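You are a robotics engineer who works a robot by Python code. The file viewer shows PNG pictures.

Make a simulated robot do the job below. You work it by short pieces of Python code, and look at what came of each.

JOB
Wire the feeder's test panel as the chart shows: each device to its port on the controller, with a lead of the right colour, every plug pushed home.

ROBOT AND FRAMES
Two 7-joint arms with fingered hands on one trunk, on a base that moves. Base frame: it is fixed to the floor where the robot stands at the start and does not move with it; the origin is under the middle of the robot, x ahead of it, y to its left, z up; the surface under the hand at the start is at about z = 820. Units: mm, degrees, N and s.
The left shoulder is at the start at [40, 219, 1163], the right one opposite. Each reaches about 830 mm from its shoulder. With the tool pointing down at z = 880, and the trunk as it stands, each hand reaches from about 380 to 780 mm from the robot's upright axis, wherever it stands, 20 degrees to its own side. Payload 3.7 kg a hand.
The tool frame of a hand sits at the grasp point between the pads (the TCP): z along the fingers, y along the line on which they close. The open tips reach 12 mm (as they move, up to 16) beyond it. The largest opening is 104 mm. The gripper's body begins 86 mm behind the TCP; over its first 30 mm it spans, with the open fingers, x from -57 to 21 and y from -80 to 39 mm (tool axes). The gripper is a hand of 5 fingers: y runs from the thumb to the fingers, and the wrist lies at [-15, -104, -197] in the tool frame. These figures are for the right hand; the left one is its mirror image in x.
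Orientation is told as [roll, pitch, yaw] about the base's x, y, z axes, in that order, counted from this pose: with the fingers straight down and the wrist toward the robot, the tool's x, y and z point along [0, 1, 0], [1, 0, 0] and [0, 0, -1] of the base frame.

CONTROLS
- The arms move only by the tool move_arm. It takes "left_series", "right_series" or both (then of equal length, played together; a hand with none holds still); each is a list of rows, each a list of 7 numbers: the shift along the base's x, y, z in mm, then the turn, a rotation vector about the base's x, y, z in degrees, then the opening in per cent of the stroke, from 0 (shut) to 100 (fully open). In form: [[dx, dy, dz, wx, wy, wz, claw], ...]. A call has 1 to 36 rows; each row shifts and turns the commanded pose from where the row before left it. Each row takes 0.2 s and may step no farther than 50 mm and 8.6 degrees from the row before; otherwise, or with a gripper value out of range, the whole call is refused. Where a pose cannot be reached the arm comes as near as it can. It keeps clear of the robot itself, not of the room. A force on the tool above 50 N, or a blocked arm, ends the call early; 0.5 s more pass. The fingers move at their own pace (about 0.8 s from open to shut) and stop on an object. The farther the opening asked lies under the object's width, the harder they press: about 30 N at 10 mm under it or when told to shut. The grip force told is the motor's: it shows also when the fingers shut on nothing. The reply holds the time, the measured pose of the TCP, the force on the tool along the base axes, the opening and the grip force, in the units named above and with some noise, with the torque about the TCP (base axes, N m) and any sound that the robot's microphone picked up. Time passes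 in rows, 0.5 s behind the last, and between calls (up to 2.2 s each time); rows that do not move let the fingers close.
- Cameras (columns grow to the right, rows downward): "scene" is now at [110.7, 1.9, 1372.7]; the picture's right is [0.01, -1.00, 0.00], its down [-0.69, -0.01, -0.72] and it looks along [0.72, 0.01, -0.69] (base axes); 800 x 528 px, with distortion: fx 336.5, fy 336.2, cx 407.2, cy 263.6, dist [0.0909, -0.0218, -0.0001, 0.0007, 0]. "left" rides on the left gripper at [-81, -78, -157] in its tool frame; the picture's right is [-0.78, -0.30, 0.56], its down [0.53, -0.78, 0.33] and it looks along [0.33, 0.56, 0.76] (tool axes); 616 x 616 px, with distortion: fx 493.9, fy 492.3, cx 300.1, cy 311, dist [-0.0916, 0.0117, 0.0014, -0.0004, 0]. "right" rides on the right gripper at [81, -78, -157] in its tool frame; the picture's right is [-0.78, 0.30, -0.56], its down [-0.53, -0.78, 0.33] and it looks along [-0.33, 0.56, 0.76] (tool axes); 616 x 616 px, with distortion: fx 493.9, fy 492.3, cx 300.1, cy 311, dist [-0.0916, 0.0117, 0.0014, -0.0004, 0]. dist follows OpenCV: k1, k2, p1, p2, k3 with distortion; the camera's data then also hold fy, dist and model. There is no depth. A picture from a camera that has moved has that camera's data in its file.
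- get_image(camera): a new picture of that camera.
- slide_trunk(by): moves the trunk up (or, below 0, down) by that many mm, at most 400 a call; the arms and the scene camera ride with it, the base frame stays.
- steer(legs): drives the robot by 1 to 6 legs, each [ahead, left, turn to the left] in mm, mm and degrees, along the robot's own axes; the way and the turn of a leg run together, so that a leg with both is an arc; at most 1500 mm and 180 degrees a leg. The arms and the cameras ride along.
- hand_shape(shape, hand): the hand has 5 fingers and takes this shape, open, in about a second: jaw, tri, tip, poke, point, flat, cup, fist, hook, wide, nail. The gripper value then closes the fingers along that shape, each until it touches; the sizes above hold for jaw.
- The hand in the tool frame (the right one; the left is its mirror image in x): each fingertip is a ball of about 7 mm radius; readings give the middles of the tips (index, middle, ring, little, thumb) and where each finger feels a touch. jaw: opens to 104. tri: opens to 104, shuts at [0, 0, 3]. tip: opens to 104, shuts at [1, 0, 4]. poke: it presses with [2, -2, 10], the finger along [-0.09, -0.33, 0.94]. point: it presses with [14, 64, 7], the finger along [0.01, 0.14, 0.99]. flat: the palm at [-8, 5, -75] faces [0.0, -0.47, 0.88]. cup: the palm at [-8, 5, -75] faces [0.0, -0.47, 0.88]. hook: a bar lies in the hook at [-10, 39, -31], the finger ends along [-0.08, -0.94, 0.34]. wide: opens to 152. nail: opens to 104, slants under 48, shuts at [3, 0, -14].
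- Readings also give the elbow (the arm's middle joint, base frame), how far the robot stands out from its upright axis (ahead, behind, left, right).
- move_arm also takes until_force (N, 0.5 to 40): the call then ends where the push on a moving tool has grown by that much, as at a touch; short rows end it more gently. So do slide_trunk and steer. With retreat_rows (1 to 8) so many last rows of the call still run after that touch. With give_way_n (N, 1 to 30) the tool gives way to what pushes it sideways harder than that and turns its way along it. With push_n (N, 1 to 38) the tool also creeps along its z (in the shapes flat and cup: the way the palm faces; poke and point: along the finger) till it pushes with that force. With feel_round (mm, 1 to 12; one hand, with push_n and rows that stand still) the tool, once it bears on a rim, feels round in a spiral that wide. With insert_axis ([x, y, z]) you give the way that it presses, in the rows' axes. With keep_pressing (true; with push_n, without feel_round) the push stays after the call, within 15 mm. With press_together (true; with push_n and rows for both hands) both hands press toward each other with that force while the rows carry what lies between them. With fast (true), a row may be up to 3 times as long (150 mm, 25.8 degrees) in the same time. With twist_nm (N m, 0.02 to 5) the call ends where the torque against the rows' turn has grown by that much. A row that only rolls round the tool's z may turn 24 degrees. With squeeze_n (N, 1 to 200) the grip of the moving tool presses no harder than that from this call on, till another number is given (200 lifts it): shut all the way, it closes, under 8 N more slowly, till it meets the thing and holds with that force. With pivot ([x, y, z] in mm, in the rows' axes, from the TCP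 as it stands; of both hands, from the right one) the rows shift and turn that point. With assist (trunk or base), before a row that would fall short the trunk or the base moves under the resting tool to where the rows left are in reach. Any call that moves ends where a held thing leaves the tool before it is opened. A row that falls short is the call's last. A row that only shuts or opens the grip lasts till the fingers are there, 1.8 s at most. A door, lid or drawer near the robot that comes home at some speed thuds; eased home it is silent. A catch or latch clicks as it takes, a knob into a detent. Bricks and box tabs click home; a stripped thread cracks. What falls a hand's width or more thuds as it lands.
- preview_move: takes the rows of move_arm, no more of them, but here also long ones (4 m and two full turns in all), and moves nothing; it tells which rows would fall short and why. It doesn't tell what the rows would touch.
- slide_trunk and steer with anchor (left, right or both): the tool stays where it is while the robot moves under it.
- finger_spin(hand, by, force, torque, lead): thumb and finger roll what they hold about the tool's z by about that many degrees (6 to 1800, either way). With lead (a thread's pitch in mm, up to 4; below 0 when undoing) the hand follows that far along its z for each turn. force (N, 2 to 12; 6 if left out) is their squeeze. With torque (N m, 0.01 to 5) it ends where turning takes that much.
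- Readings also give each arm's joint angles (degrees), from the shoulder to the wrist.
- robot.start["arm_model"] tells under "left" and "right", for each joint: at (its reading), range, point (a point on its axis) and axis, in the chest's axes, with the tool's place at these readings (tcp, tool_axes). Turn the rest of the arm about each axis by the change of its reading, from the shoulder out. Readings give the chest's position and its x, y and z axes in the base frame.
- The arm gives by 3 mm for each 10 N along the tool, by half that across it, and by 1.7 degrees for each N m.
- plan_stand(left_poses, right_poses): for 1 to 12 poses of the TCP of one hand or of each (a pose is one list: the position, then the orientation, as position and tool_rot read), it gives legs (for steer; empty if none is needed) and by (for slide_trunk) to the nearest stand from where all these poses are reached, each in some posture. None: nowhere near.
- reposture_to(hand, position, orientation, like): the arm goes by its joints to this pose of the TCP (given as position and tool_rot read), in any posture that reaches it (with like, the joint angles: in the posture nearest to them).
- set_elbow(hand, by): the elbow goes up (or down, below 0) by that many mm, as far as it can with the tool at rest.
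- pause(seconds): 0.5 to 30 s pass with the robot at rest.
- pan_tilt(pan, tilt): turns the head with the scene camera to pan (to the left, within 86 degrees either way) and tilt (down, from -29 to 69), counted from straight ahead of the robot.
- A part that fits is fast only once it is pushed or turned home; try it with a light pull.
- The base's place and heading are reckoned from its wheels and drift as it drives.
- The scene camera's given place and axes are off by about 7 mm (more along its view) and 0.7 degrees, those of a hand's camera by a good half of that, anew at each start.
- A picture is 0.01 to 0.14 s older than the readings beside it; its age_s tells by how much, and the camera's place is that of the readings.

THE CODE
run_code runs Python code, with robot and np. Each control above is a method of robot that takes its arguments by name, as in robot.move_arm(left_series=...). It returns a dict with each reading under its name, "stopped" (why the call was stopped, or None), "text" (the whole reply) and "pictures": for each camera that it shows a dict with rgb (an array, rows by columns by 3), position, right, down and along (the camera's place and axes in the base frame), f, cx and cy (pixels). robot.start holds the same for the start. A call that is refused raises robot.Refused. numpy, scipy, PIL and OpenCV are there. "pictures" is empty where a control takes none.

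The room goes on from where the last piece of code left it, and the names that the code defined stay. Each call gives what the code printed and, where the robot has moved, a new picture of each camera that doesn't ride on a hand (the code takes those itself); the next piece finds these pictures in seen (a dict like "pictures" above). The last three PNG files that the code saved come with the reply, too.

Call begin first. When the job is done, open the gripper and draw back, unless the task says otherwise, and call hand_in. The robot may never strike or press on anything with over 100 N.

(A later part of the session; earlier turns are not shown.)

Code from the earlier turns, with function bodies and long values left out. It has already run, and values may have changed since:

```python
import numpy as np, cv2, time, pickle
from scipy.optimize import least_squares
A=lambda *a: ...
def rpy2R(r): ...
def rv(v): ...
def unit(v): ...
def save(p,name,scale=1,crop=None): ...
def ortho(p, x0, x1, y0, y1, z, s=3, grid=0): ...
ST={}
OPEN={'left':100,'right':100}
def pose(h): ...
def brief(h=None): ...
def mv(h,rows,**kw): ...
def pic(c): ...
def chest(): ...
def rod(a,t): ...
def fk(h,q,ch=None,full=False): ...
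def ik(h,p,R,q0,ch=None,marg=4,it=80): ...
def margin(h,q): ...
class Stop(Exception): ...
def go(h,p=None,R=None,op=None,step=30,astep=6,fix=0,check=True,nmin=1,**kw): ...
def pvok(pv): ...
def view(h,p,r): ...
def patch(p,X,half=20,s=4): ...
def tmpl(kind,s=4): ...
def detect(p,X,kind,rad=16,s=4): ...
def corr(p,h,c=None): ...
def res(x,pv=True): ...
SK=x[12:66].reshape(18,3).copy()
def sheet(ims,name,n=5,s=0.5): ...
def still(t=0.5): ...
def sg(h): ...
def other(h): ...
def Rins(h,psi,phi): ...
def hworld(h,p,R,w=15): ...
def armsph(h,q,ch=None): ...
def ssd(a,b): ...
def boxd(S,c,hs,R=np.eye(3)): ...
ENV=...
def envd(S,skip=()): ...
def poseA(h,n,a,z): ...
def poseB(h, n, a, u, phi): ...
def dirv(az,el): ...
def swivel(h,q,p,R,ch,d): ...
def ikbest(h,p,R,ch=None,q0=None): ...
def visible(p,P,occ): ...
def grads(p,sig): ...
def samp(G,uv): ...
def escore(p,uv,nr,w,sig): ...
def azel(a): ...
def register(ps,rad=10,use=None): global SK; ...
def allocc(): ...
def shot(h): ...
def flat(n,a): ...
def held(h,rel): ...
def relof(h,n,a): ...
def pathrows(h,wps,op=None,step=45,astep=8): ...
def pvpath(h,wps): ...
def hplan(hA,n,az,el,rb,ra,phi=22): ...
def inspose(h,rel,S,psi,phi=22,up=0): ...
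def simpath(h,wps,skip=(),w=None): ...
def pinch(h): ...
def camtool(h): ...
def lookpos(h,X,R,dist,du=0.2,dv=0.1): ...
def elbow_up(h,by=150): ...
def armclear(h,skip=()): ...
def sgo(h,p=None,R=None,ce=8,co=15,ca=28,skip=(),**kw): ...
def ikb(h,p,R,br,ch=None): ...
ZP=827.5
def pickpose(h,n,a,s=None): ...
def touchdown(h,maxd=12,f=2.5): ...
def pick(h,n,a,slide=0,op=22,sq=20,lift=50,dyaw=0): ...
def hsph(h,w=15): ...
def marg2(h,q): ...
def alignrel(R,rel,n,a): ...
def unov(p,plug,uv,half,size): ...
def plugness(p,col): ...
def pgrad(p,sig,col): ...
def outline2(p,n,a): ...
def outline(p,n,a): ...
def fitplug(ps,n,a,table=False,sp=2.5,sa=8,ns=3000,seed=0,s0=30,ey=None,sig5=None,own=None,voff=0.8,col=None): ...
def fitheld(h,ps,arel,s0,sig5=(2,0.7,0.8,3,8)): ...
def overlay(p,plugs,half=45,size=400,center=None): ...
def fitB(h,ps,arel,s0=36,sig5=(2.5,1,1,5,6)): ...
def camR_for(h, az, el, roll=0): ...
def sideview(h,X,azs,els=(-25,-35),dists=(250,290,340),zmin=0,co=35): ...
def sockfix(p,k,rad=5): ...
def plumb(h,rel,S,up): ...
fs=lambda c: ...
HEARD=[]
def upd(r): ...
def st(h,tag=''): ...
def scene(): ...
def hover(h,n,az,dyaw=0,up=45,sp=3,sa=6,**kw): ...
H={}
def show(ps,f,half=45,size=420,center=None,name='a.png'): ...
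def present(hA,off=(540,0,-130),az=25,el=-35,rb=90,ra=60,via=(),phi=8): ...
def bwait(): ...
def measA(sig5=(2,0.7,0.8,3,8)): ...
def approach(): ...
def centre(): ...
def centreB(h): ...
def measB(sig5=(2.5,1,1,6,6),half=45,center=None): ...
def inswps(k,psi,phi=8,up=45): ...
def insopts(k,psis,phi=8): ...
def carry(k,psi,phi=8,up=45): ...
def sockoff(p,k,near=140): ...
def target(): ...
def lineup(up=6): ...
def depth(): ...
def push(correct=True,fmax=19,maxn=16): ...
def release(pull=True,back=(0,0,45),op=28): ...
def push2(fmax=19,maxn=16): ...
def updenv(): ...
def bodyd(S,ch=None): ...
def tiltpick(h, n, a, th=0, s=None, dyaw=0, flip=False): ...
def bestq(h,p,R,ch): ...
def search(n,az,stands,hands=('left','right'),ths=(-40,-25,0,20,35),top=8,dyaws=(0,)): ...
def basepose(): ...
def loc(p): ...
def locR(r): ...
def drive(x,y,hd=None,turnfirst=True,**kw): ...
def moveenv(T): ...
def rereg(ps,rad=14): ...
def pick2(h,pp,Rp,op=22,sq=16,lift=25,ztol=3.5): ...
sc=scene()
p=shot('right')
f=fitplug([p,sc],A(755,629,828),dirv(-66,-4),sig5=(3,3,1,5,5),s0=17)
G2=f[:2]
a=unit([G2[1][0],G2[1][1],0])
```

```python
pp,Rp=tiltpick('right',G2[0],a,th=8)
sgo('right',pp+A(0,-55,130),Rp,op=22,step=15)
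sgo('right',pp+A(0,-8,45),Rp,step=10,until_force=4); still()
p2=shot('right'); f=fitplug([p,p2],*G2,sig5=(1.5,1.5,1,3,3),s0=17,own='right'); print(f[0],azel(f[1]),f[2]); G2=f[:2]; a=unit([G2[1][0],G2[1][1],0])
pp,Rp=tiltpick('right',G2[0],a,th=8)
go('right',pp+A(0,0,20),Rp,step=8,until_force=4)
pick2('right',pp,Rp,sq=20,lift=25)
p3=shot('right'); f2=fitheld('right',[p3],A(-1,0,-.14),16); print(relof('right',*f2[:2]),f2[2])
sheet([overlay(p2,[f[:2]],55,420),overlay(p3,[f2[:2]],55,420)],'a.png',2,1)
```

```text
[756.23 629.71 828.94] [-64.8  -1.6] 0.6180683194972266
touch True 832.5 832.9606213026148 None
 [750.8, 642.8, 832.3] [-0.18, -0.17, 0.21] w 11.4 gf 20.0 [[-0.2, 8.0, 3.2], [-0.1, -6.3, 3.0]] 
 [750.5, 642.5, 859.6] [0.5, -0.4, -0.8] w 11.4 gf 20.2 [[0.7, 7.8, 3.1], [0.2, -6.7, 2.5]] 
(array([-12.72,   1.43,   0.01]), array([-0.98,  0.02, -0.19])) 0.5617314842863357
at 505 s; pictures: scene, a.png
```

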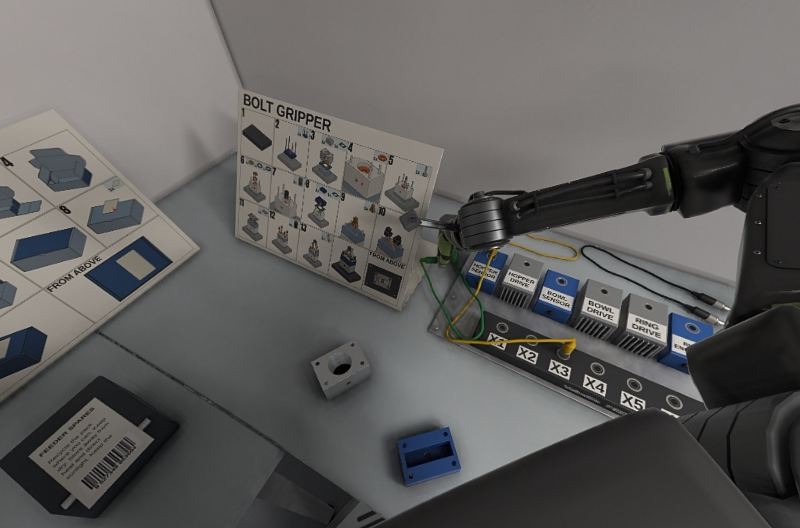

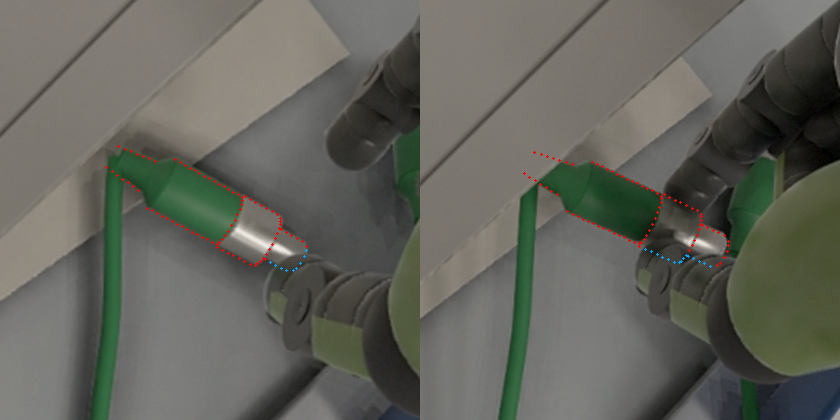

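```python
W_=[(A(735,600,930),Rp),(A(730,590,1050),rpy2R((8,-10,35))),(A(750,600,1180),rpy2R((5,-40,55))),(A(740,610,1260),rpy2R((0,-55,65)))]
print(pvpath('right',W_),simpath('right',W_))
for w in W_:
    sgo('right',*w,step=12,astep=4,ce=3); st('right')
p3=shot('right'); f2=fitheld('right',[p3],A(-1,0,-.2),14); print(relof('right',*f2[:2]),f2[2])
sheet([overlay(p3,[f2[:2]],55,420),cv2.resize(p3['rgb'],(420,420))],'a.png',2,1)
upd(robot.pan_tilt(pan=-20,tilt=35))
```

```text
ok ((np.float64(22.969752949259544), 'plug0'), (np.float64(118.64499273838987), 'card'), np.float64(328.21766326831516))
 [735.7, 599.5, 928.2] [0.4, 0.0, 0.0] w 11.4 gf 19.9 [[-0.2, 7.5, 3.3], [-0.2, -7.2, 3.2]] 
 [732.6, 590.6, 1049.9] [-0.5, -0.2, 0.1] w 11.4 gf 20.0 [[1.2, 7.9, 3.2], [1.3, -5.7, 3.2]] 
 [747.9, 601.8, 1179.6] [-0.7, 0.1, -0.5] w 10.1 gf 20.0 [[0.3, 9.0, 3.2], [0.0, -6.3, 2.3]] 
 [740.1, 608.6, 1259.4] [-0.3, 0.7, 0.5] w 10.1 gf 19.9 [[0.0, 7.7, 3.1], [0.0, -6.1, 2.5]] 
(array([-13.9 ,   1.94,  -0.49]), array([-0.98,  0.  , -0.2 ])) 0.6326740010037089
at 517 s; pictures: scene, a.png
```

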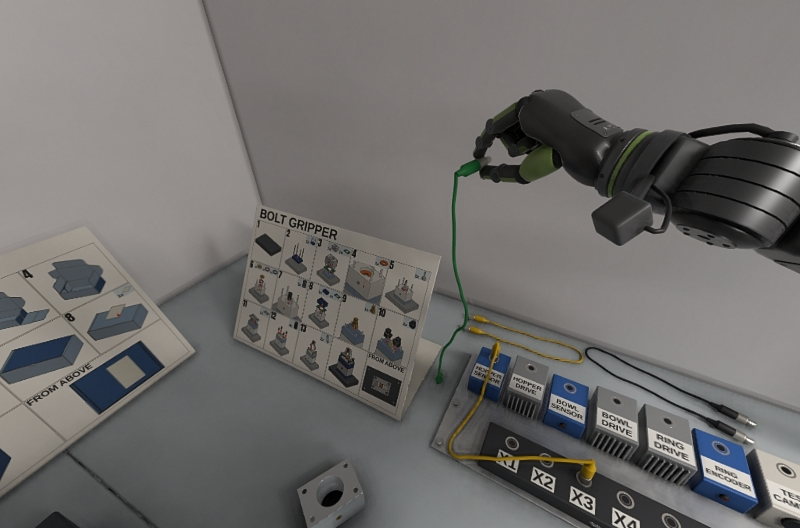

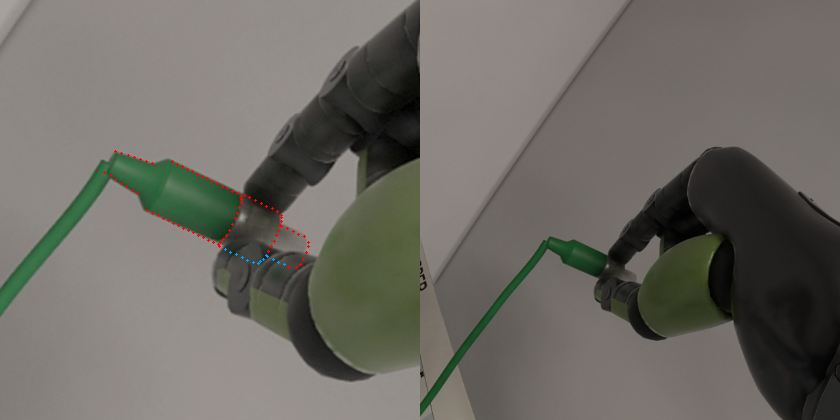

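```python
sgo('right',A(740,595,1345),rpy2R((0,-60,65)),step=12); st('right')
drive(100,455); st('right')
W_=[(A(530,640,1345),rpy2R((0,-55,85))),(A(440,980,1330),rpy2R((0,-60,85))),(A(440,990,1290),rpy2R((0,-60,85))),(A(470,800,1050),rpy2R((0,-30,90))),(A(540,940,850),rpy2R((0,-5,75)))]
for i in range(1,len(W_)+1): print(pvpath('right',W_[:i])[:100],simpath('right',W_[:i],skip=('table',)))
upd(robot.pan_tilt(pan=5,tilt=40))
```

```text
[740.9, 597.3, 1344.9] [-0.1, 0.2, 0.5] w 10.1 gf 20.1 [[0.0, 8.5, 3.4], [-0.3, -5.9, 2.5]] 
base [103.1, 457.3, 46.8] None
 [599.6, 594.0, 1345.7] [0.1, 0.2, -1.1] w 10.3 gf 19.9 [[-0.2, 8.1, 3.3], [0.4, -6.2, 3.1]] 
ok ((np.float64(307.53993983659035), 'card'), (np.float64(218.49640077367684), 'posts'), np.float64(328.17410979607934))
ok ((np.float64(307.53993983659035), 'card'), (np.float64(218.49640077367684), 'posts'), np.float64(224.73706375042195))
ok ((np.float64(307.53993983659035), 'card'), (np.float64(218.49640077367684), 'posts'), np.float64(220.44724073589168))
ok ((np.float64(180.53649064161448), 'alu'), (np.float64(218.49640077367684), 'posts'), np.float64(220.44724073589168))
ok ((np.float64(56.82155562189557), 'card'), (np.float64(140.30588047169917), 'sup2'), np.float64(220.44724073589168))
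at 525 s; pictures: scene
```

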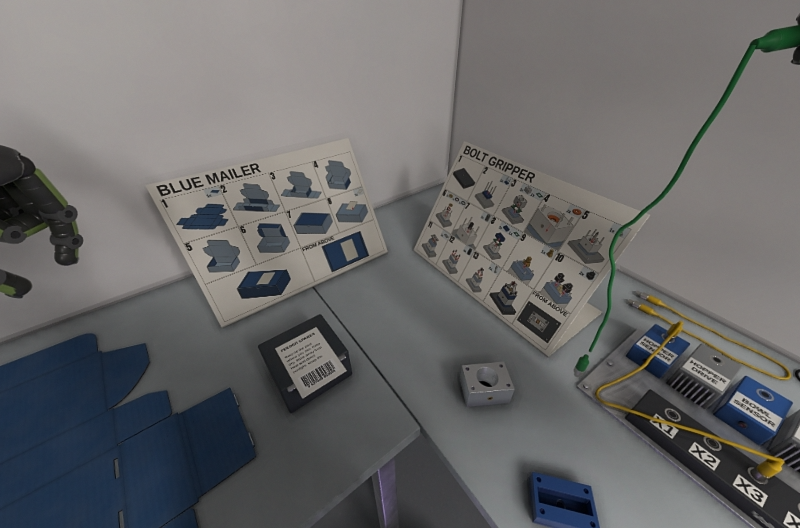

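```python
sgo('right',A(580,640,1375),rpy2R((0,-60,75)),step=12); st('right')
sgo('right',A(560,820,1375),rpy2R((0,-60,80)),step=14); st('right')
sgo('right',A(490,980,1345),rpy2R((0,-60,80)),step=14); st('right'); still(2)
sc=scene(); p=shot('right')
sgo('right',A(490,975,1300),rpy2R((0,-60,80)),step=8)
sgo('right',A(485,880,1220),rpy2R((0,-50,82)),step=10); st('right')
save(sc,'a.png',0.7)
```

```text
[578.4, 638.8, 1374.5] [0.7, -0.1, -0.9] w 10.3 gf 19.7 [[0.6, 8.5, 2.8], [0.6, -5.3, 2.9]] 
 [559.8, 818.4, 1374.7] [-0.2, 0.1, -0.6] w 10.3 gf 19.2 [[-0.5, 8.1, 3.0], [1.1, -6.1, 3.1]] 
 [492.0, 981.8, 1346.4] [0.5, 0.6, 0.4] w 10.3 gf 20.1 [[-0.5, 8.2, 4.0], [1.1, -4.6, 2.6]] 
 [485.9, 880.6, 1221.1] [-0.7, -0.5, 0.6] w 10.3 gf 19.6 [[0.8, 7.9, 2.9], [0.8, -6.4, 3.0]]
at 547 s; pictures: scene, a.png
```

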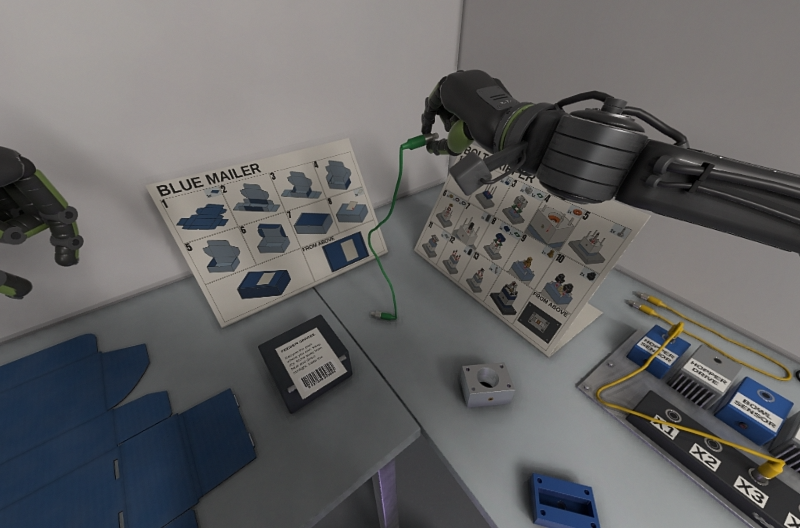

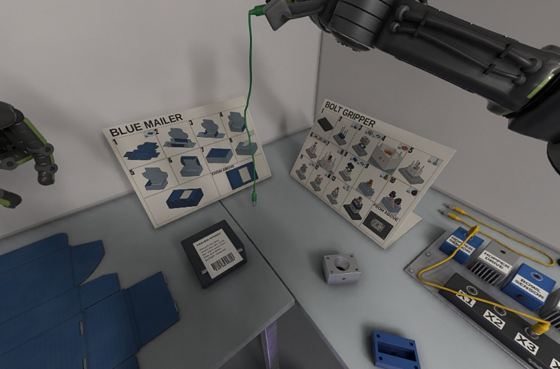

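```python
sgo('right',A(520,820,1080),rpy2R((0,-25,70)),step=12); st('right')
sgo('right',A(545,800,930),rpy2R((8,-5,60)),step=12); st('right')
R=rpy2R((11,0,55))
sgo('right',A(548,800,845),R,step=8,skip=('table',)); touchdown('right',16); st('right')
mv('right',[[0,0,0,0,0,0,24]]*2)
go('right',A(548,800,900),R,step=10)
sgo('right',A(560,560,1080),rpy2R((5,-10,55)))
sc=scene(); save(ortho(sc,340,660,620,1100,ZP,1.6,20),'b.png')
```

```text
[519.9, 820.5, 1076.9] [-0.5, -0.2, 0.1] w 10.3 gf 19.9 [[0.8, 8.2, 3.0], [0.1, -5.5, 2.9]] 
 [545.5, 800.1, 931.4] [-0.1, 0.2, 0.4] w 10.3 gf 20.0 [[1.1, 8.0, 3.0], [1.6, -6.4, 2.9]] 
 [546.8, 800.8, 832.0] [-0.4, 1.2, 0.7] w 10.5 gf 20.1 [[1.2, 7.9, 3.3], [0.4, -5.5, 3.2]] stopped in row 16 (right hand): the force on the tool change
at 567 s; pictures: scene, b.png
```

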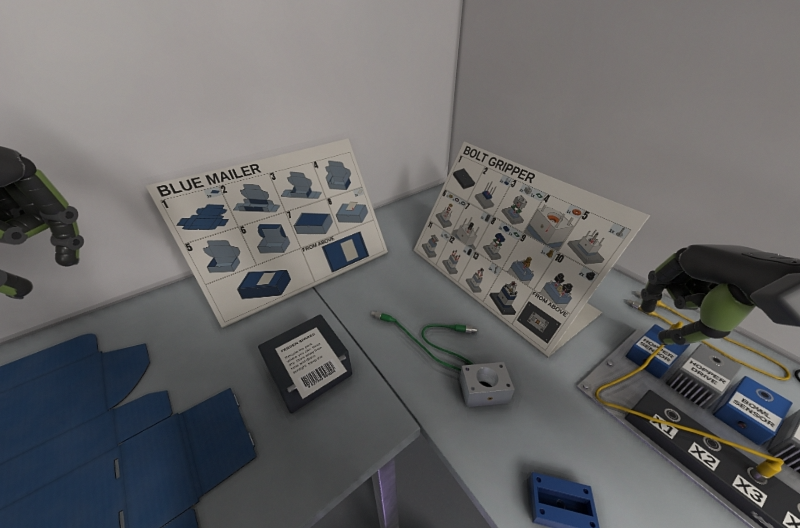

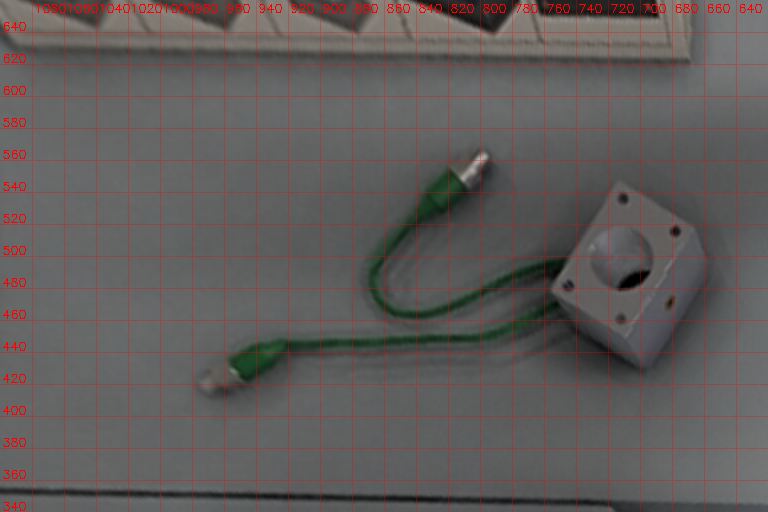

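```python
sgo('right',loc((400,-250,1120)),locR((0,0,20))); sgo('left',loc((340,230,1190)),locR((0,0,-25)))
drive(225,320,0)
upd(robot.pan_tilt(pan=0,tilt=45))
T=rereg([scene(),shot('right')])
sc=scene(); save(ortho(sc,820,1000,90,440,ZP,2.5,20),'b.png')
```

```text
base [227.5, 321.2, -0.2] None
reg 23 [-0.95 -2.87 -0.52] res 0.48 1.99
at 575 s; pictures: scene, b.png
```

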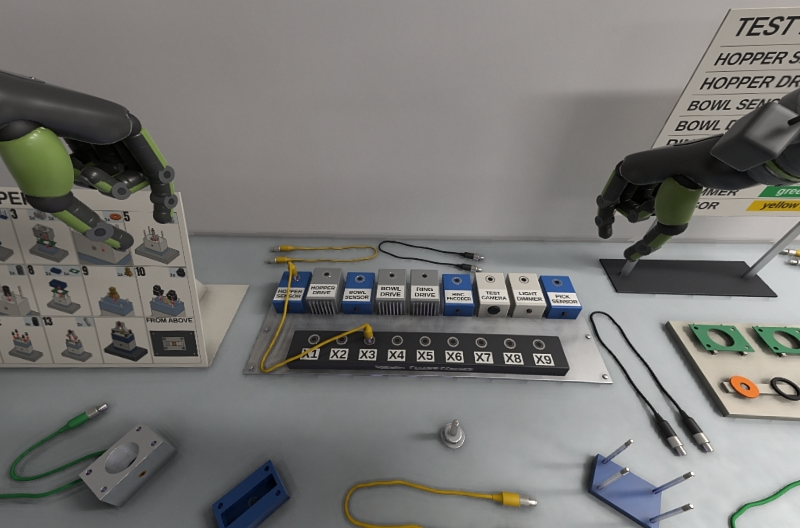

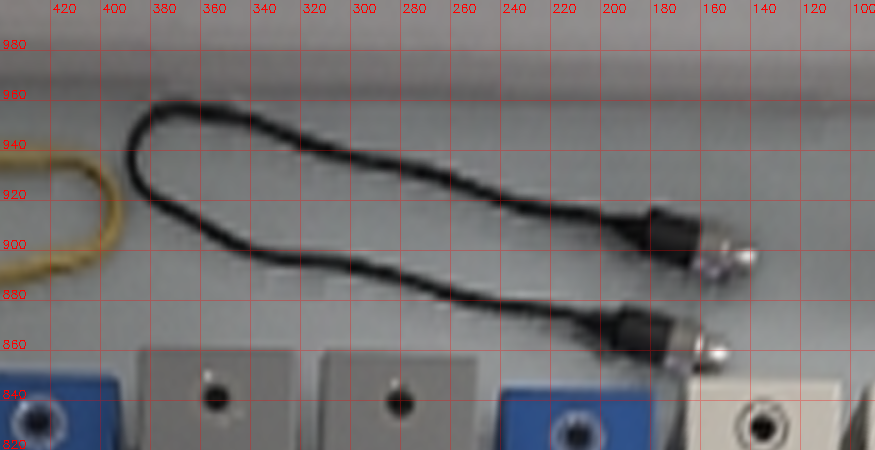

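```python
COL='black'
sgo('right',A(760,150,1050),rpy2R((0,0,0)))
PL=hover('right',(896,139),-103)
```

```text
plug [896.31 139.53 827.5 ] [-105.1    0. ] 0.73
right p [899.3, 154.8, 878.5] rot [-0.3, 0.2, -13.1] F [-0.2, -0.3, 0.3] w 22.8 gf 0.1 q [86, 24, -102, 64, 58, -58, 68] stop None
at 581 s; pictures: scene, a.png
```

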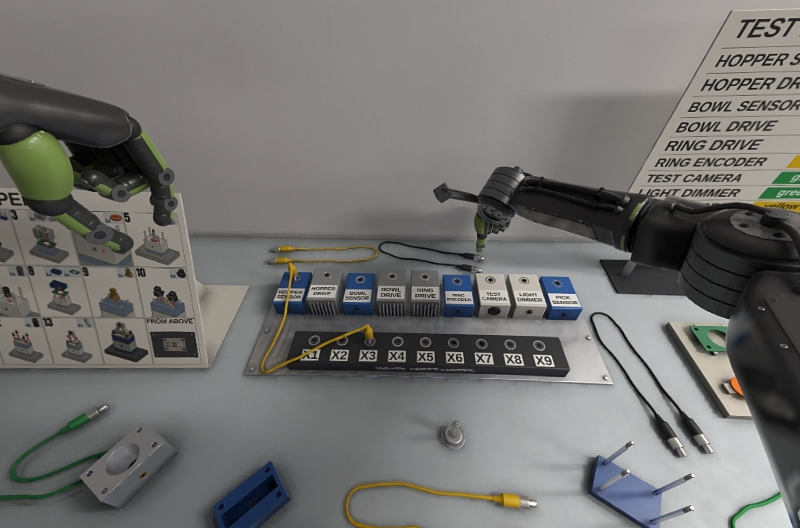

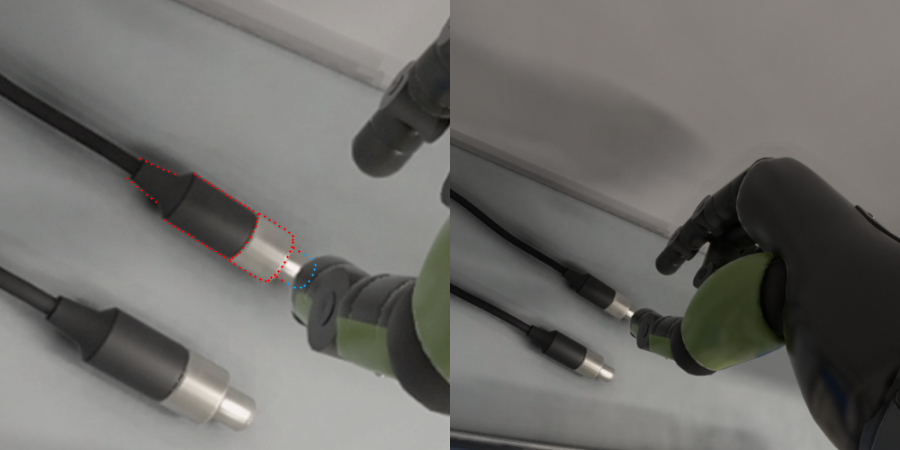

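```python
SA=18.0
pick('right',*PL,sq=20)
def liftpath(h,W_,step=14):
    print(pvpath(h,W_),simpath(h,W_,skip=('table',)))
    for w in W_:
        sgo(h,*w,step=step,astep=4,ce=3,skip=('table',)); st(h)
        if ST[h+'_gripper_force']<12 or ST[h+'_grip_width']<4.5: raise Stop('grip weak')
liftpath('right',[(A(880,170,960),rpy2R((0,-10,-5))),(A(870,200,1100),rpy2R((0,-40,10))),(A(850,210,1260),rpy2R((0,-60,20))),(A(840,220,1450),rpy2R((0,-65,20)))])
upd(robot.pan_tilt(pan=0,tilt=30)); still(1)
p3=shot('right'); f2=fitheld('right',[p3],A(-1,0,0),15); print(relof('right',*f2[:2]),f2[2]); show([p3],f2,55,350)
```

```text
touch True 832.2 [[2.6, 19.4, 11.6], None, None, None, None]
right p [902.5, 156.9, 832.2] rot [0.0, 0.4, -15.0] F [-1.5, -0.6, 2.1] w 8.3 gf 20.2 q [81, 21, -102, 59, 55, -55, 70] stop None
[[2.5, 8.5, 4.5], None, None, None, [0.4, -6.2, 2.5]]
right p [901.2, 154.4, 882.6] rot [0.0, 0.5, -15.0] F [0.4, 0.0, 0.1] w 8.3 gf 19.9 q [86, 23, -99, 63, 57, -60, 68] stop None
[[1.0, 7.4, 4.2], None, None, None, [1.6, -8.0, 3.4]]
ok ((np.float64(42.46596798853187), 'wall'), (np.float64(151.5440607548958), 'chart'), np.float64(254.38702213184746))
 [880.3, 169.5, 960.4] [0.0, 0.1, 0.2] w 8.4 gf 19.5 [[1.6, 6.8, 3.8], [2.0, -7.7, 2.6]] 
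 [869.5, 204.0, 1099.6] [0.9, -0.2, -0.3] w 8.4 gf 20.2 [[1.2, 6.7, 4.1], [0.9, -6.6, 3.2]] 
 [849.7, 207.5, 1261.0] [-0.8, 0.4, -0.6] w 8.5 gf 20.4 [[2.0, 6.9, 4.4], [1.4, -6.9, 3.1]] 
 [841.0, 221.0, 1450.5] [0.4, 0.3, -0.3] w 8.1 gf 20.5 [[1.0, 7.3, 3.6], [1.5, -7.1, 3.5]] 
(array([-15.79,   1.28,   2.19]), array([-1.  ,  0.01, -0.04])) 0.7182107170413097
at 604 s; pictures: scene, a.png
```

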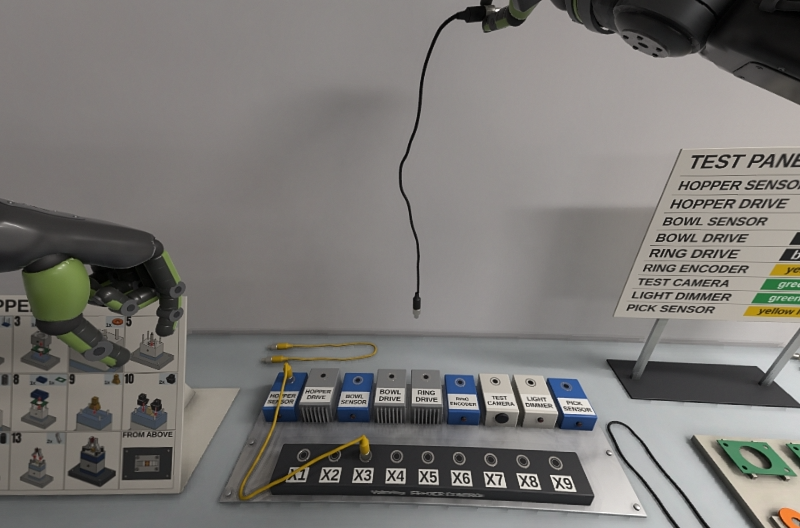

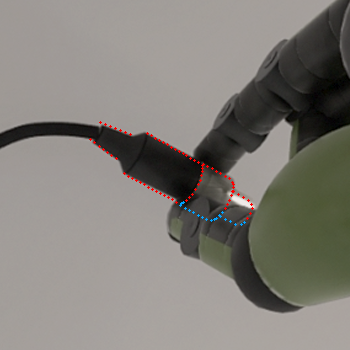

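```python
upd(robot.hand_shape(shape='tri',hand='left')); mv('left',[[0,0,0,0,0,0,30]])
drive(116,387,0); st('right')
upd(robot.pan_tilt(pan=0,tilt=45)); T=rereg([scene()])
liftpath('right',[(A(580,250,1420),rpy2R((0,-60,20)))]); still(1.5)
liftpath('right',[(A(580,250,1300),rpy2R((0,-60,20)))],step=12)
liftpath('right',[(A(580,330,1220),rpy2R((0,-55,20)))],step=10)
```

```text
base [116.3, 386.2, -0.0] None
 [731.3, 286.5, 1451.3] [0.2, -0.4, -0.7] w 8.0 gf 20.7 [[1.9, 7.2, 4.4], [1.0, -7.7, 2.8]] 
reg 4 [ 0.92 -2.66 -0.1 ] res 0.12 0.4
ok ((np.float64(260.1409641353184), 'wall'), (np.float64(296.3117882026623), 'posts'), np.float64(249.52490348371026))
 [580.4, 250.2, 1418.9] [-0.8, 0.5, -0.1] w 8.0 gf 19.7 [[0.4, 7.3, 3.9], [2.2, -7.5, 2.2]] 
ok ((np.float64(337.4253464579806), 'posts'), (np.float64(287.8818109645786), 'posts'), np.float64(243.78179991734407))
 [579.9, 251.0, 1301.9] [0.3, 0.3, -0.2] w 8.0 gf 19.8 [[0.7, 7.2, 3.7], [1.7, -7.2, 3.0]] 
ok ((np.float64(306.90981288516724), 'posts'), (np.float64(262.35055473697383), 'posts'), np.float64(192.6380755904488))
 [579.0, 330.1, 1218.4] [-0.8, -0.1, -0.7] w 8.1 gf 20.1 [[2.3, 6.8, 4.4], [2.2, -7.4, 3.2]]
at 628 s; pictures: scene
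```

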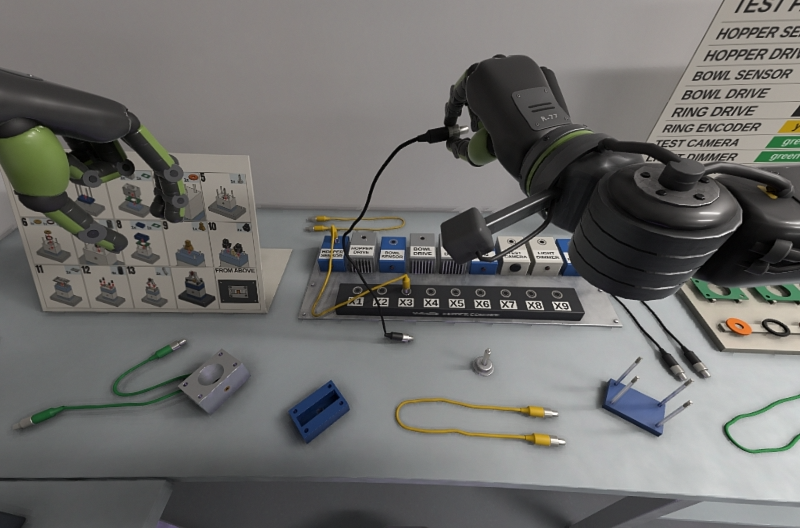

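```python
sgo('left',loc((380,300,1150)),locR((10,0,-50)))
present('right')
approach()
```

```text
inA [-16.96   0.34   1.4 ] [-0.98  0.05 -0.17] 0.65 off [ 0.09  0.14 -0.25] inB [-62.26  -2.22  45.96] [0.31 0.05 0.95]
inA [-17.11   0.43  -1.21] [-0.96  0.03 -0.27] 0.48 off [0.82 0.35 0.65] inB [ 2.5  -1.72  2.97] [0.22 0.06 0.97]
at 645 s; pictures: scene, a.png
```

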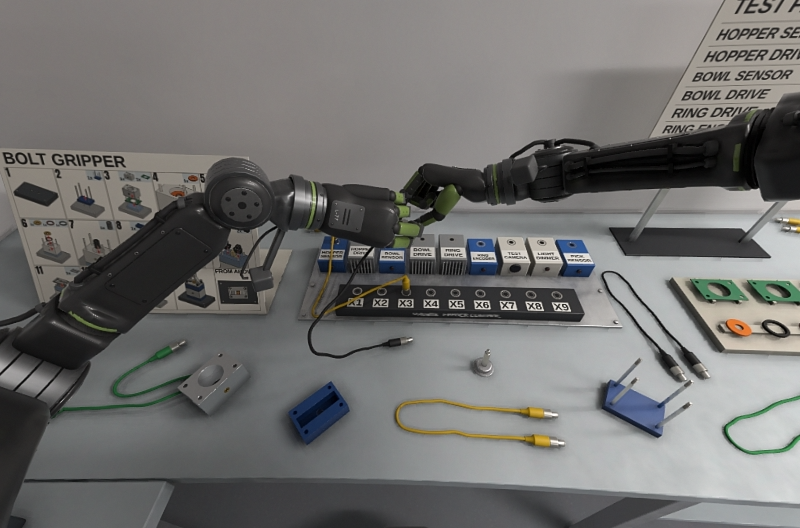

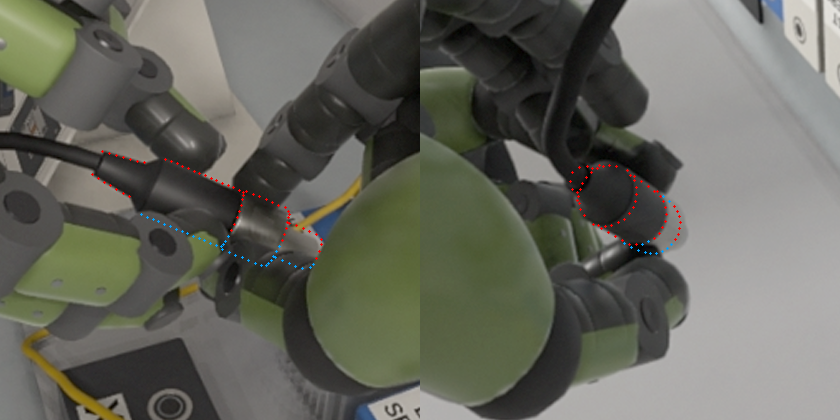

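```python
lib23=r'''
def take(gain=0.8):
    hA,hB=H['hA'],H['hB']; pB,RB=pose(hB); d=RB@(H['cB']-A(-0.4*sg(hB),0.5,3.9))*gain
    mv(hB,[[*d,0,0,0,OPEN[hB]]])
    for o in [10,6]: mv(hB,[[0,0,0,0,0,0,o]]*2,squeeze_n=25)
    ft=A(ST[hB+'_fingertips']); st(hB,'6%'); print('   ',ft[[0,1,4]].tolist())
    mv(hB,[[0,0,0,0,0,0,2.5]]*2); st(hB,'2.5%'); ft=A(ST[hB+'_fingertips']); print('   ',ft[[0,1,4]].tolist())
    t=ST.get(hB+'_touch')
    if not(t and t[0] and t[1] and t[4]) or abs(ft[0,1]-ft[1,1])>7 or ST[hB+'_gripper_force']<5: raise Stop('uneven grip')
    letgo()
def letgo():
    hA,hB=H['hA'],H['hB']
    mv(hA,[[0,0,0,0,0,0,24]]); pA,RA=pose(hA); go(hA,pA-RA[:,2]*45,step=10); st(hB,'alone'); print('   ',A(ST[hB+'_fingertips'])[[0,1,4]].tolist())
    measB()
    pA,RA=pose(hA); go(hA,pA+rv([0,0,basepose()[2]])@A(-20,-110*sg(hA),0))
def push(correct=True,fmax=20,maxn=16,sq=22):
    hB=H['hB']; op=OPEN[hB]; Z=[0,0,0,0,0,0,op]
    if correct:
        d=H['S']-H['f'][0]; mv(hB,[[d[0],d[1],0,0,0,0,op],Z])
    n=int(np.clip(np.round(-depth()+6),1,18))
    mv(hB,[[0,0,-1,0,0,0,op]]*n,until_force=3); mv(hB,[Z,Z]); st(hB,'d=%.1f'%depth())
    if depth()<3.0:
        mv(hB,[[0,0,-1,0,0,0,op]]*3+[Z,Z]); st(hB,'d=%.1f'%depth())
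        if depth()<3.0: print('ON THE RIM?'); return False
    mv(hB,[[0,0,0,0,0,0,0]]*3,squeeze_n=sq); st(hB,'shut d=%.1f'%depth())
    return push2(fmax,maxn)
def push2(fmax=20,maxn=16,dmax=15):
    hB=H['hB']; op=OPEN[hB]; Z=[0,0,0,0,0,0,op]; h0=len(HEARD); log=[]
    for i in range(maxn):
        F=A(ST.get(hB+'_mean force',ST[hB+'_wrist_force'])); d=depth(); log.append('%.1f:%s'%(d,F.round().astype(int).tolist()))
        snapped=any('snap' in str(h[1]) for h in HEARD[h0:])
        if (snapped and F[2]>13) or F[2]>fmax or d>dmax: break
        lat=np.clip(F[:2]*0.5,-1,1)*(np.abs(F[:2])>0.7)
        s=1.5 if F[2]<9 else 0.9
        mv(hB,[[lat[0]/2,lat[1]/2,-s,0,0,0,op]]*2+[Z,Z])
        if ST['stopped']: print(ST['stopped']); break
    print(' '.join(log)); st(hB)
    snapped=any('snap' in str(h[1]) for h in HEARD[h0:]); print('SNAP' if snapped else 'no snap'); return snapped
'''
open('lib23.py','w').write(lib23); exec(lib23)
print(armclear('left'),ST['left_elbow'])
take()
insopts(1,[-15,0,20,40])
```

```text
(np.float64(122.10617843187225), 'alu') [387.3, 782.5, 1039.9]
6% [628.6, 401.2, 1052.0] [0.2, 0.42, 0.5] w 9.1 gf 6.1 [[-6.4, 7.7, 3.5], [4.4, 6.8, 6.3], [-1.0, -5.7, 2.4]] 
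    [[-9.1, 11.1, 4.0], [9.0, 7.8, 2.9], [0.5, -11.6, 2.3]]
2.5% [628.7, 401.1, 1052.1] [0.56, 0.26, 0.94] w 7.9 gf 11.0 [[-7.2, 7.1, 3.3], [5.0, 4.8, 7.9], [-2.4, -6.0, 2.7]] 
    [[-9.1, 11.1, 4.0], [9.0, 7.8, 2.9], [-0.5, -10.7, 2.5]]
alone [628.8, 400.9, 1051.8] [0.3, -0.7, 0.5] w 7.3 gf 9.4 [[-6.9, 7.3, 3.7], [3.6, 4.8, 7.2], [-2.0, -5.1, 2.5]] 
    [[-8.9, 12.7, 4.1], [9.0, 7.8, 2.9], [0.8, -10.4, 3.6]]
inB [ 4.07  1.75 40.16] [0.14 0.02 0.99] 0.6 off [ 0.38 -0.27 -0.09]
-15 hand 26 plug0 arm 74 alu other 97 ok
0 hand 25 plug0 arm 96 alu other 102 ok
20 hand 29 plug0 arm 68 card other 103 ok
40 hand 18 card arm 42 card other 105 ok
at 655 s; pictures: scene, a.png
```

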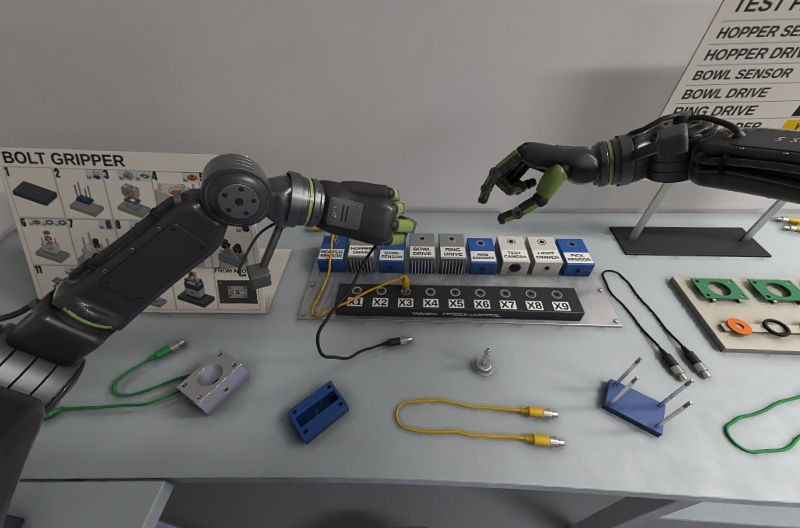

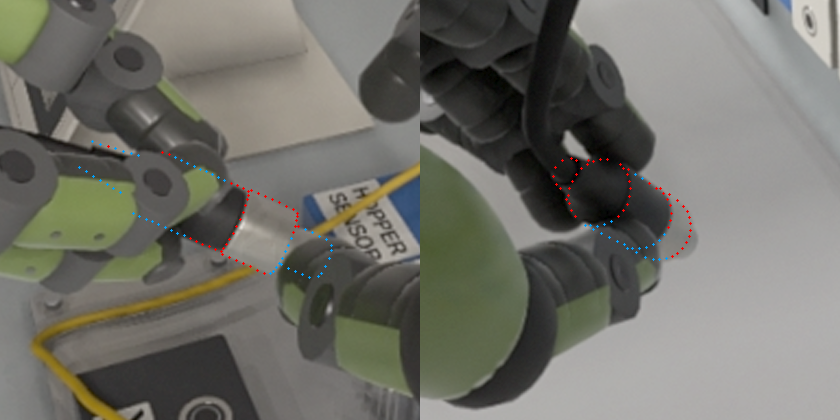

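```python
carry(1,15)
sideview('right',SK[1]+A(0,0,30),[55,40,70],zmin=930,dists=(290,340,400))
measB(half=60,center=SK[1]+A(0,0,35))
lineup()
```

```text
carried [799.1, 482.9, 961.2] [-0.1, 0.3, 0.2] w 6.8 gf 8.7 [[-5.9, 8.2, 4.1], [4.3, 4.8, 5.5], [-1.1, -6.2, 2.6]] 
view 290 40 -25 0
inB [ 1.81  0.53 37.66] [ 0.12 -0.04  0.99] 0.55 off [0.09 0.26 0.51]
sock A [-0.06  1.9   0.  ] 2 B [-0.89 -0.68  0.  ] 3
inB [ 3.86  0.34 37.75] [ 0.12 -0.05  0.99] 0.51 off [ 0.42 -0.68 -0.24]
sock A [0.07 1.19 0.  ] 1 B [-0.27  1.32  0.  ] 1
nose-sock [-0.82  0.29  5.58] axis [-0.01 -0.   -1.  ]
 [797.6, 485.3, 920.5] [0.1, 0.59, -0.35] w 6.8 gf 9.0 [[-7.5, 8.2, 4.0], [3.4, 5.7, 3.4], [-1.9, -4.9, 3.5]]
at 670 s; pictures: scene, a.png
```

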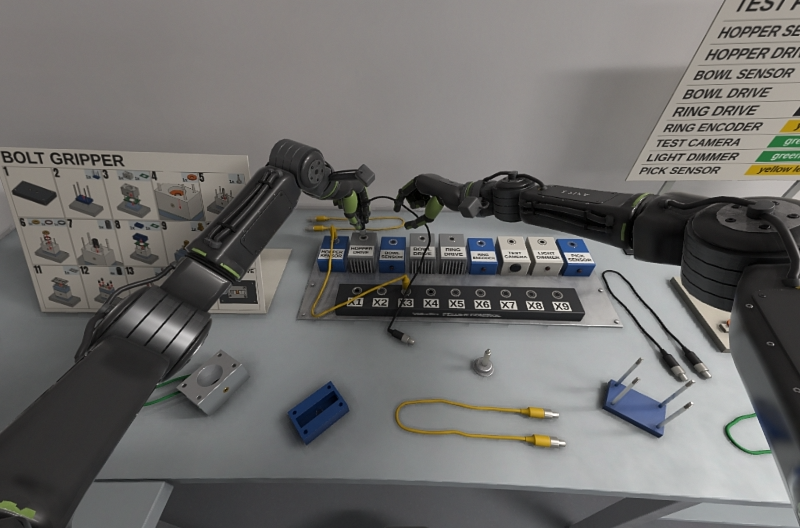

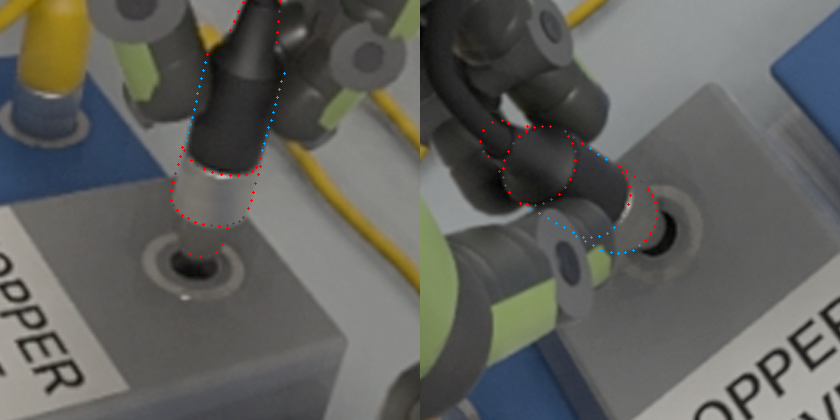

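```python
if push():
    release(back=(0,15,50)); updenv()
else:
    show([shot(H['hA']),shot(H['hB'])],held(H['hB'],H['relB']),35,420,center=H['S']+A(0,0,18))
```

```text
d=2.3 [799.0, 486.0, 912.6] [0.48, 0.0, 0.81] w 7.8 gf 11.2 [[-6.4, 8.4, 3.7], [4.3, 4.5, 6.0], [-1.7, -5.3, 3.5]] 
d=2.8 [798.9, 485.0, 912.1] [0.12, -0.34, 3.36] w 6.2 gf 10.7 [[-6.8, 7.3, 4.1], [4.5, 3.9, 4.9], [-2.7, -5.2, 3.5]] 
ON THE RIM?
at 675 s; pictures: scene, a.png
```

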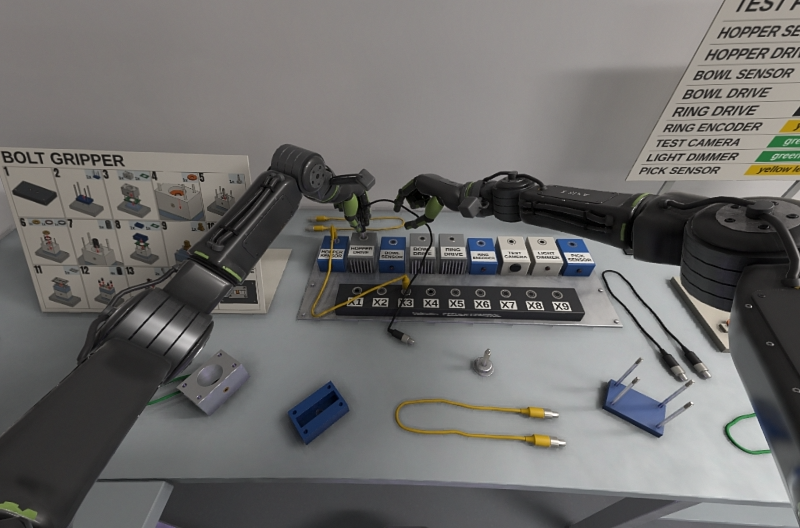

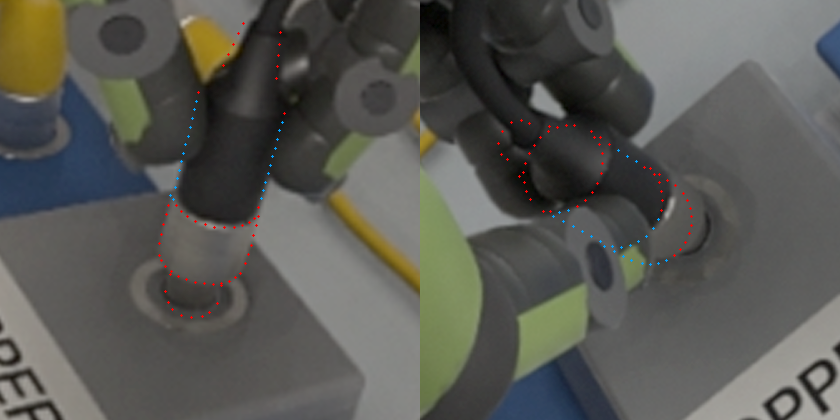

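```python
lib23=lib23.replace("depth()<3.0:\n","depth()<2.0:\n").replace("if depth()<3.0: print","if depth()<2.0: print"); open('lib23.py','w').write(lib23); exec(lib23)
mv('left',[[0,0,0,0,0,0,0]]*3,squeeze_n=22); st('left')
if push2():
    release(back=(0,15,50)); updenv()
else:
    show([shot(H['hA']),shot(H['hB'])],held(H['hB'],H['relB']),35,420,center=H['S']+A(0,0,18))
```

```text
[798.5, 484.9, 912.7] [0.22, -0.73, 2.29] w 1.1 gf 21.6 [[-9.1, 12.4, 2.1], [4.5, 3.6, 3.0], [1.7, 0.8, 2.1]] 
2.2:[0, -1, 2] 3.7:[-1, 0, 6] 2.7:[-2, 0, 9] 4.6:[0, 0, 11] 5.5:[-1, 1, 14] 6.0:[-1, 0, 15] 8.0:[-1, 0, 15] 9.3:[-2, 0, 15] 15.0:[-8, 2, 12]
 [794.2, 488.3, 899.9] [-7.69, 2.41, 12.01] w 0.0 gf 21.8 [[-7.4, 6.0, 2.0], [5.4, 11.1, -2.5], [-0.4, 2.1, 0.9]] 
no snap
at 684 s; pictures: scene, a.png
```

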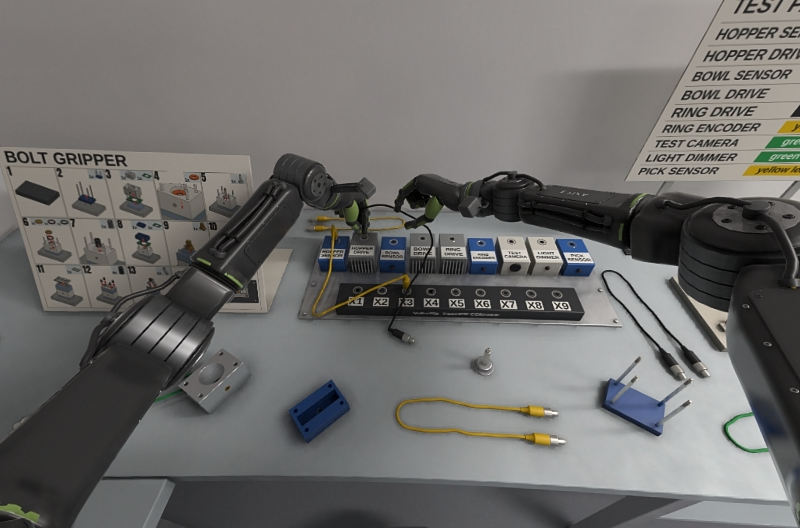

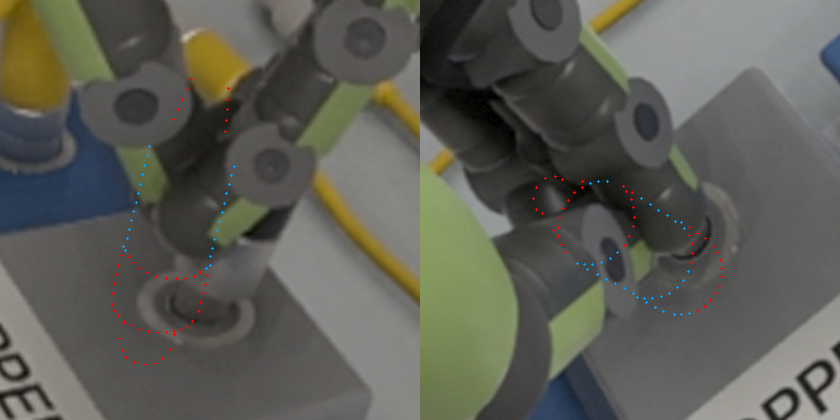

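```python
print(ST['left_fingertips'])
for i in range(5):
    F=A(ST['left_mean force'])
    if np.linalg.norm(F)<2.5: break
    d=F*0.35; d=d*min(1,3/np.linalg.norm(d)); mv('left',[[*d,0,0,0,0],[0,0,0,0,0,0,0],[0,0,0,0,0,0,0]]); st('left')
print(ST['left_fingertips'])
ps=[shot('right'),shot('left')]
f=fitplug(ps[:1],H['S']+A(0,0,-2),unit(A(-.3,0,-1)),s0=2,sig5=(2,1,1,10,10)); print(f[0]-H['S'],f[1],f[2],relof('left',*f[:2]))
show(ps,f,50,550,center=H['S']+A(0,0,25))
```

```text
[[-10.0, 0.2, 0.7], [9.8, 2.7, 1.5], [25.5, -5.3, -64.5], [37.1, -5.2, -70.3], [0.9, -0.3, -0.1]]
 [793.9, 488.4, 900.0] [-5.83, 3.45, 8.51] w 0.0 gf 22.4 [[-8.1, 5.5, 2.4], [5.1, 11.4, -2.5], [-0.3, 2.7, 1.3]] 
 [793.4, 488.4, 900.7] [-2.42, 2.76, 5.17] w 0.0 gf 22.1 [[-7.9, 7.3, 3.5], [4.5, 11.8, -3.0], [0.0, 2.4, 0.8]] 
 [791.6, 489.3, 900.4] [-0.49, 1.73, 3.63] w 0.0 gf 21.6 [[-7.5, 7.3, 3.1], [4.1, 16.8, -6.3], [-0.2, 3.0, 1.3]] 
 [791.1, 489.6, 900.5] [0.59, 2.23, 1.99] w 0.0 gf 22.2 [[-9.5, 14.2, -15.3], [3.4, 16.6, -6.5], [0.1, 3.7, 0.7]] 
 [791.2, 488.1, 901.8] [-1.88, 0.99, -0.03] w 0.0 gf 15.8 [[-5.8, 6.2, 2.7], [6.8, 9.7, -0.8], [0.4, 3.8, 1.5]] 
[[-9.9, 0.8, 2.1], [10.7, 3.3, 2.2], [25.5, -5.3, -64.5], [37.1, -5.2, -70.3], [1.9, 1.2, -0.7]]
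[-0.49 -0.04 -3.1 ] [-0.13 -0.08 -0.99] 0.2211987550476169 (array([ 1.32,  8.06, 28.23]), array([ 0.01, -0.14,  0.99]))
at 687 s; pictures: scene, a.png
```

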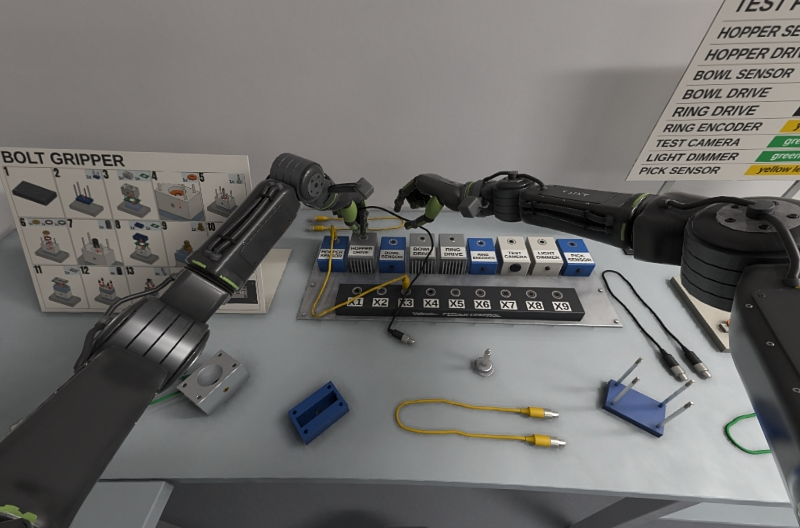

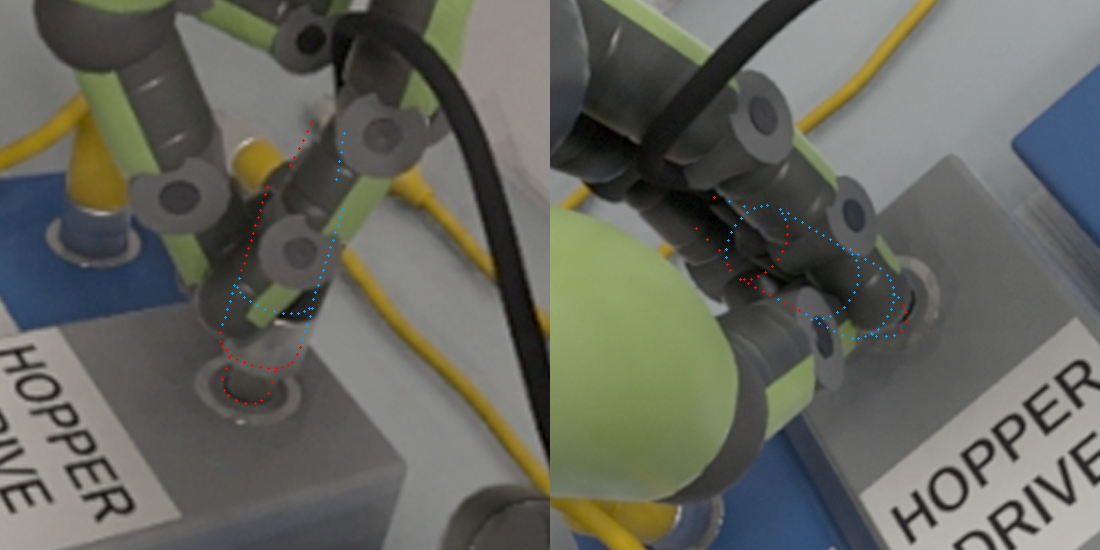

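```python
def circ(h):
    t=[A(x) for x in (ST.get(h+'_touch') or []) if x and abs(x[2]-2)<6]
    if len(t)<3: return None
    P=A(t); s=least_squares(lambda c: np.linalg.norm(P[:,:2]-c,axis=1)-7.2,P[:,:2].mean(0)+A(0,3)); return np.r_[s.x,P[:,2].mean()]
cs=[]
for i in range(4):
    still(); c=circ('left'); p,R=pose('left')
    if c is not None: cs.append(p+R@c-H['S']); print(c,cs[-1])
st('left')
```

```text
[790.5, 489.2, 901.9] [-2.51, 1.45, -0.12] w 0.0 gf 22.1 [[-7.4, 11.8, -13.6], [6.5, 16.9, -7.3]]
at 690 s; pictures: scene
```

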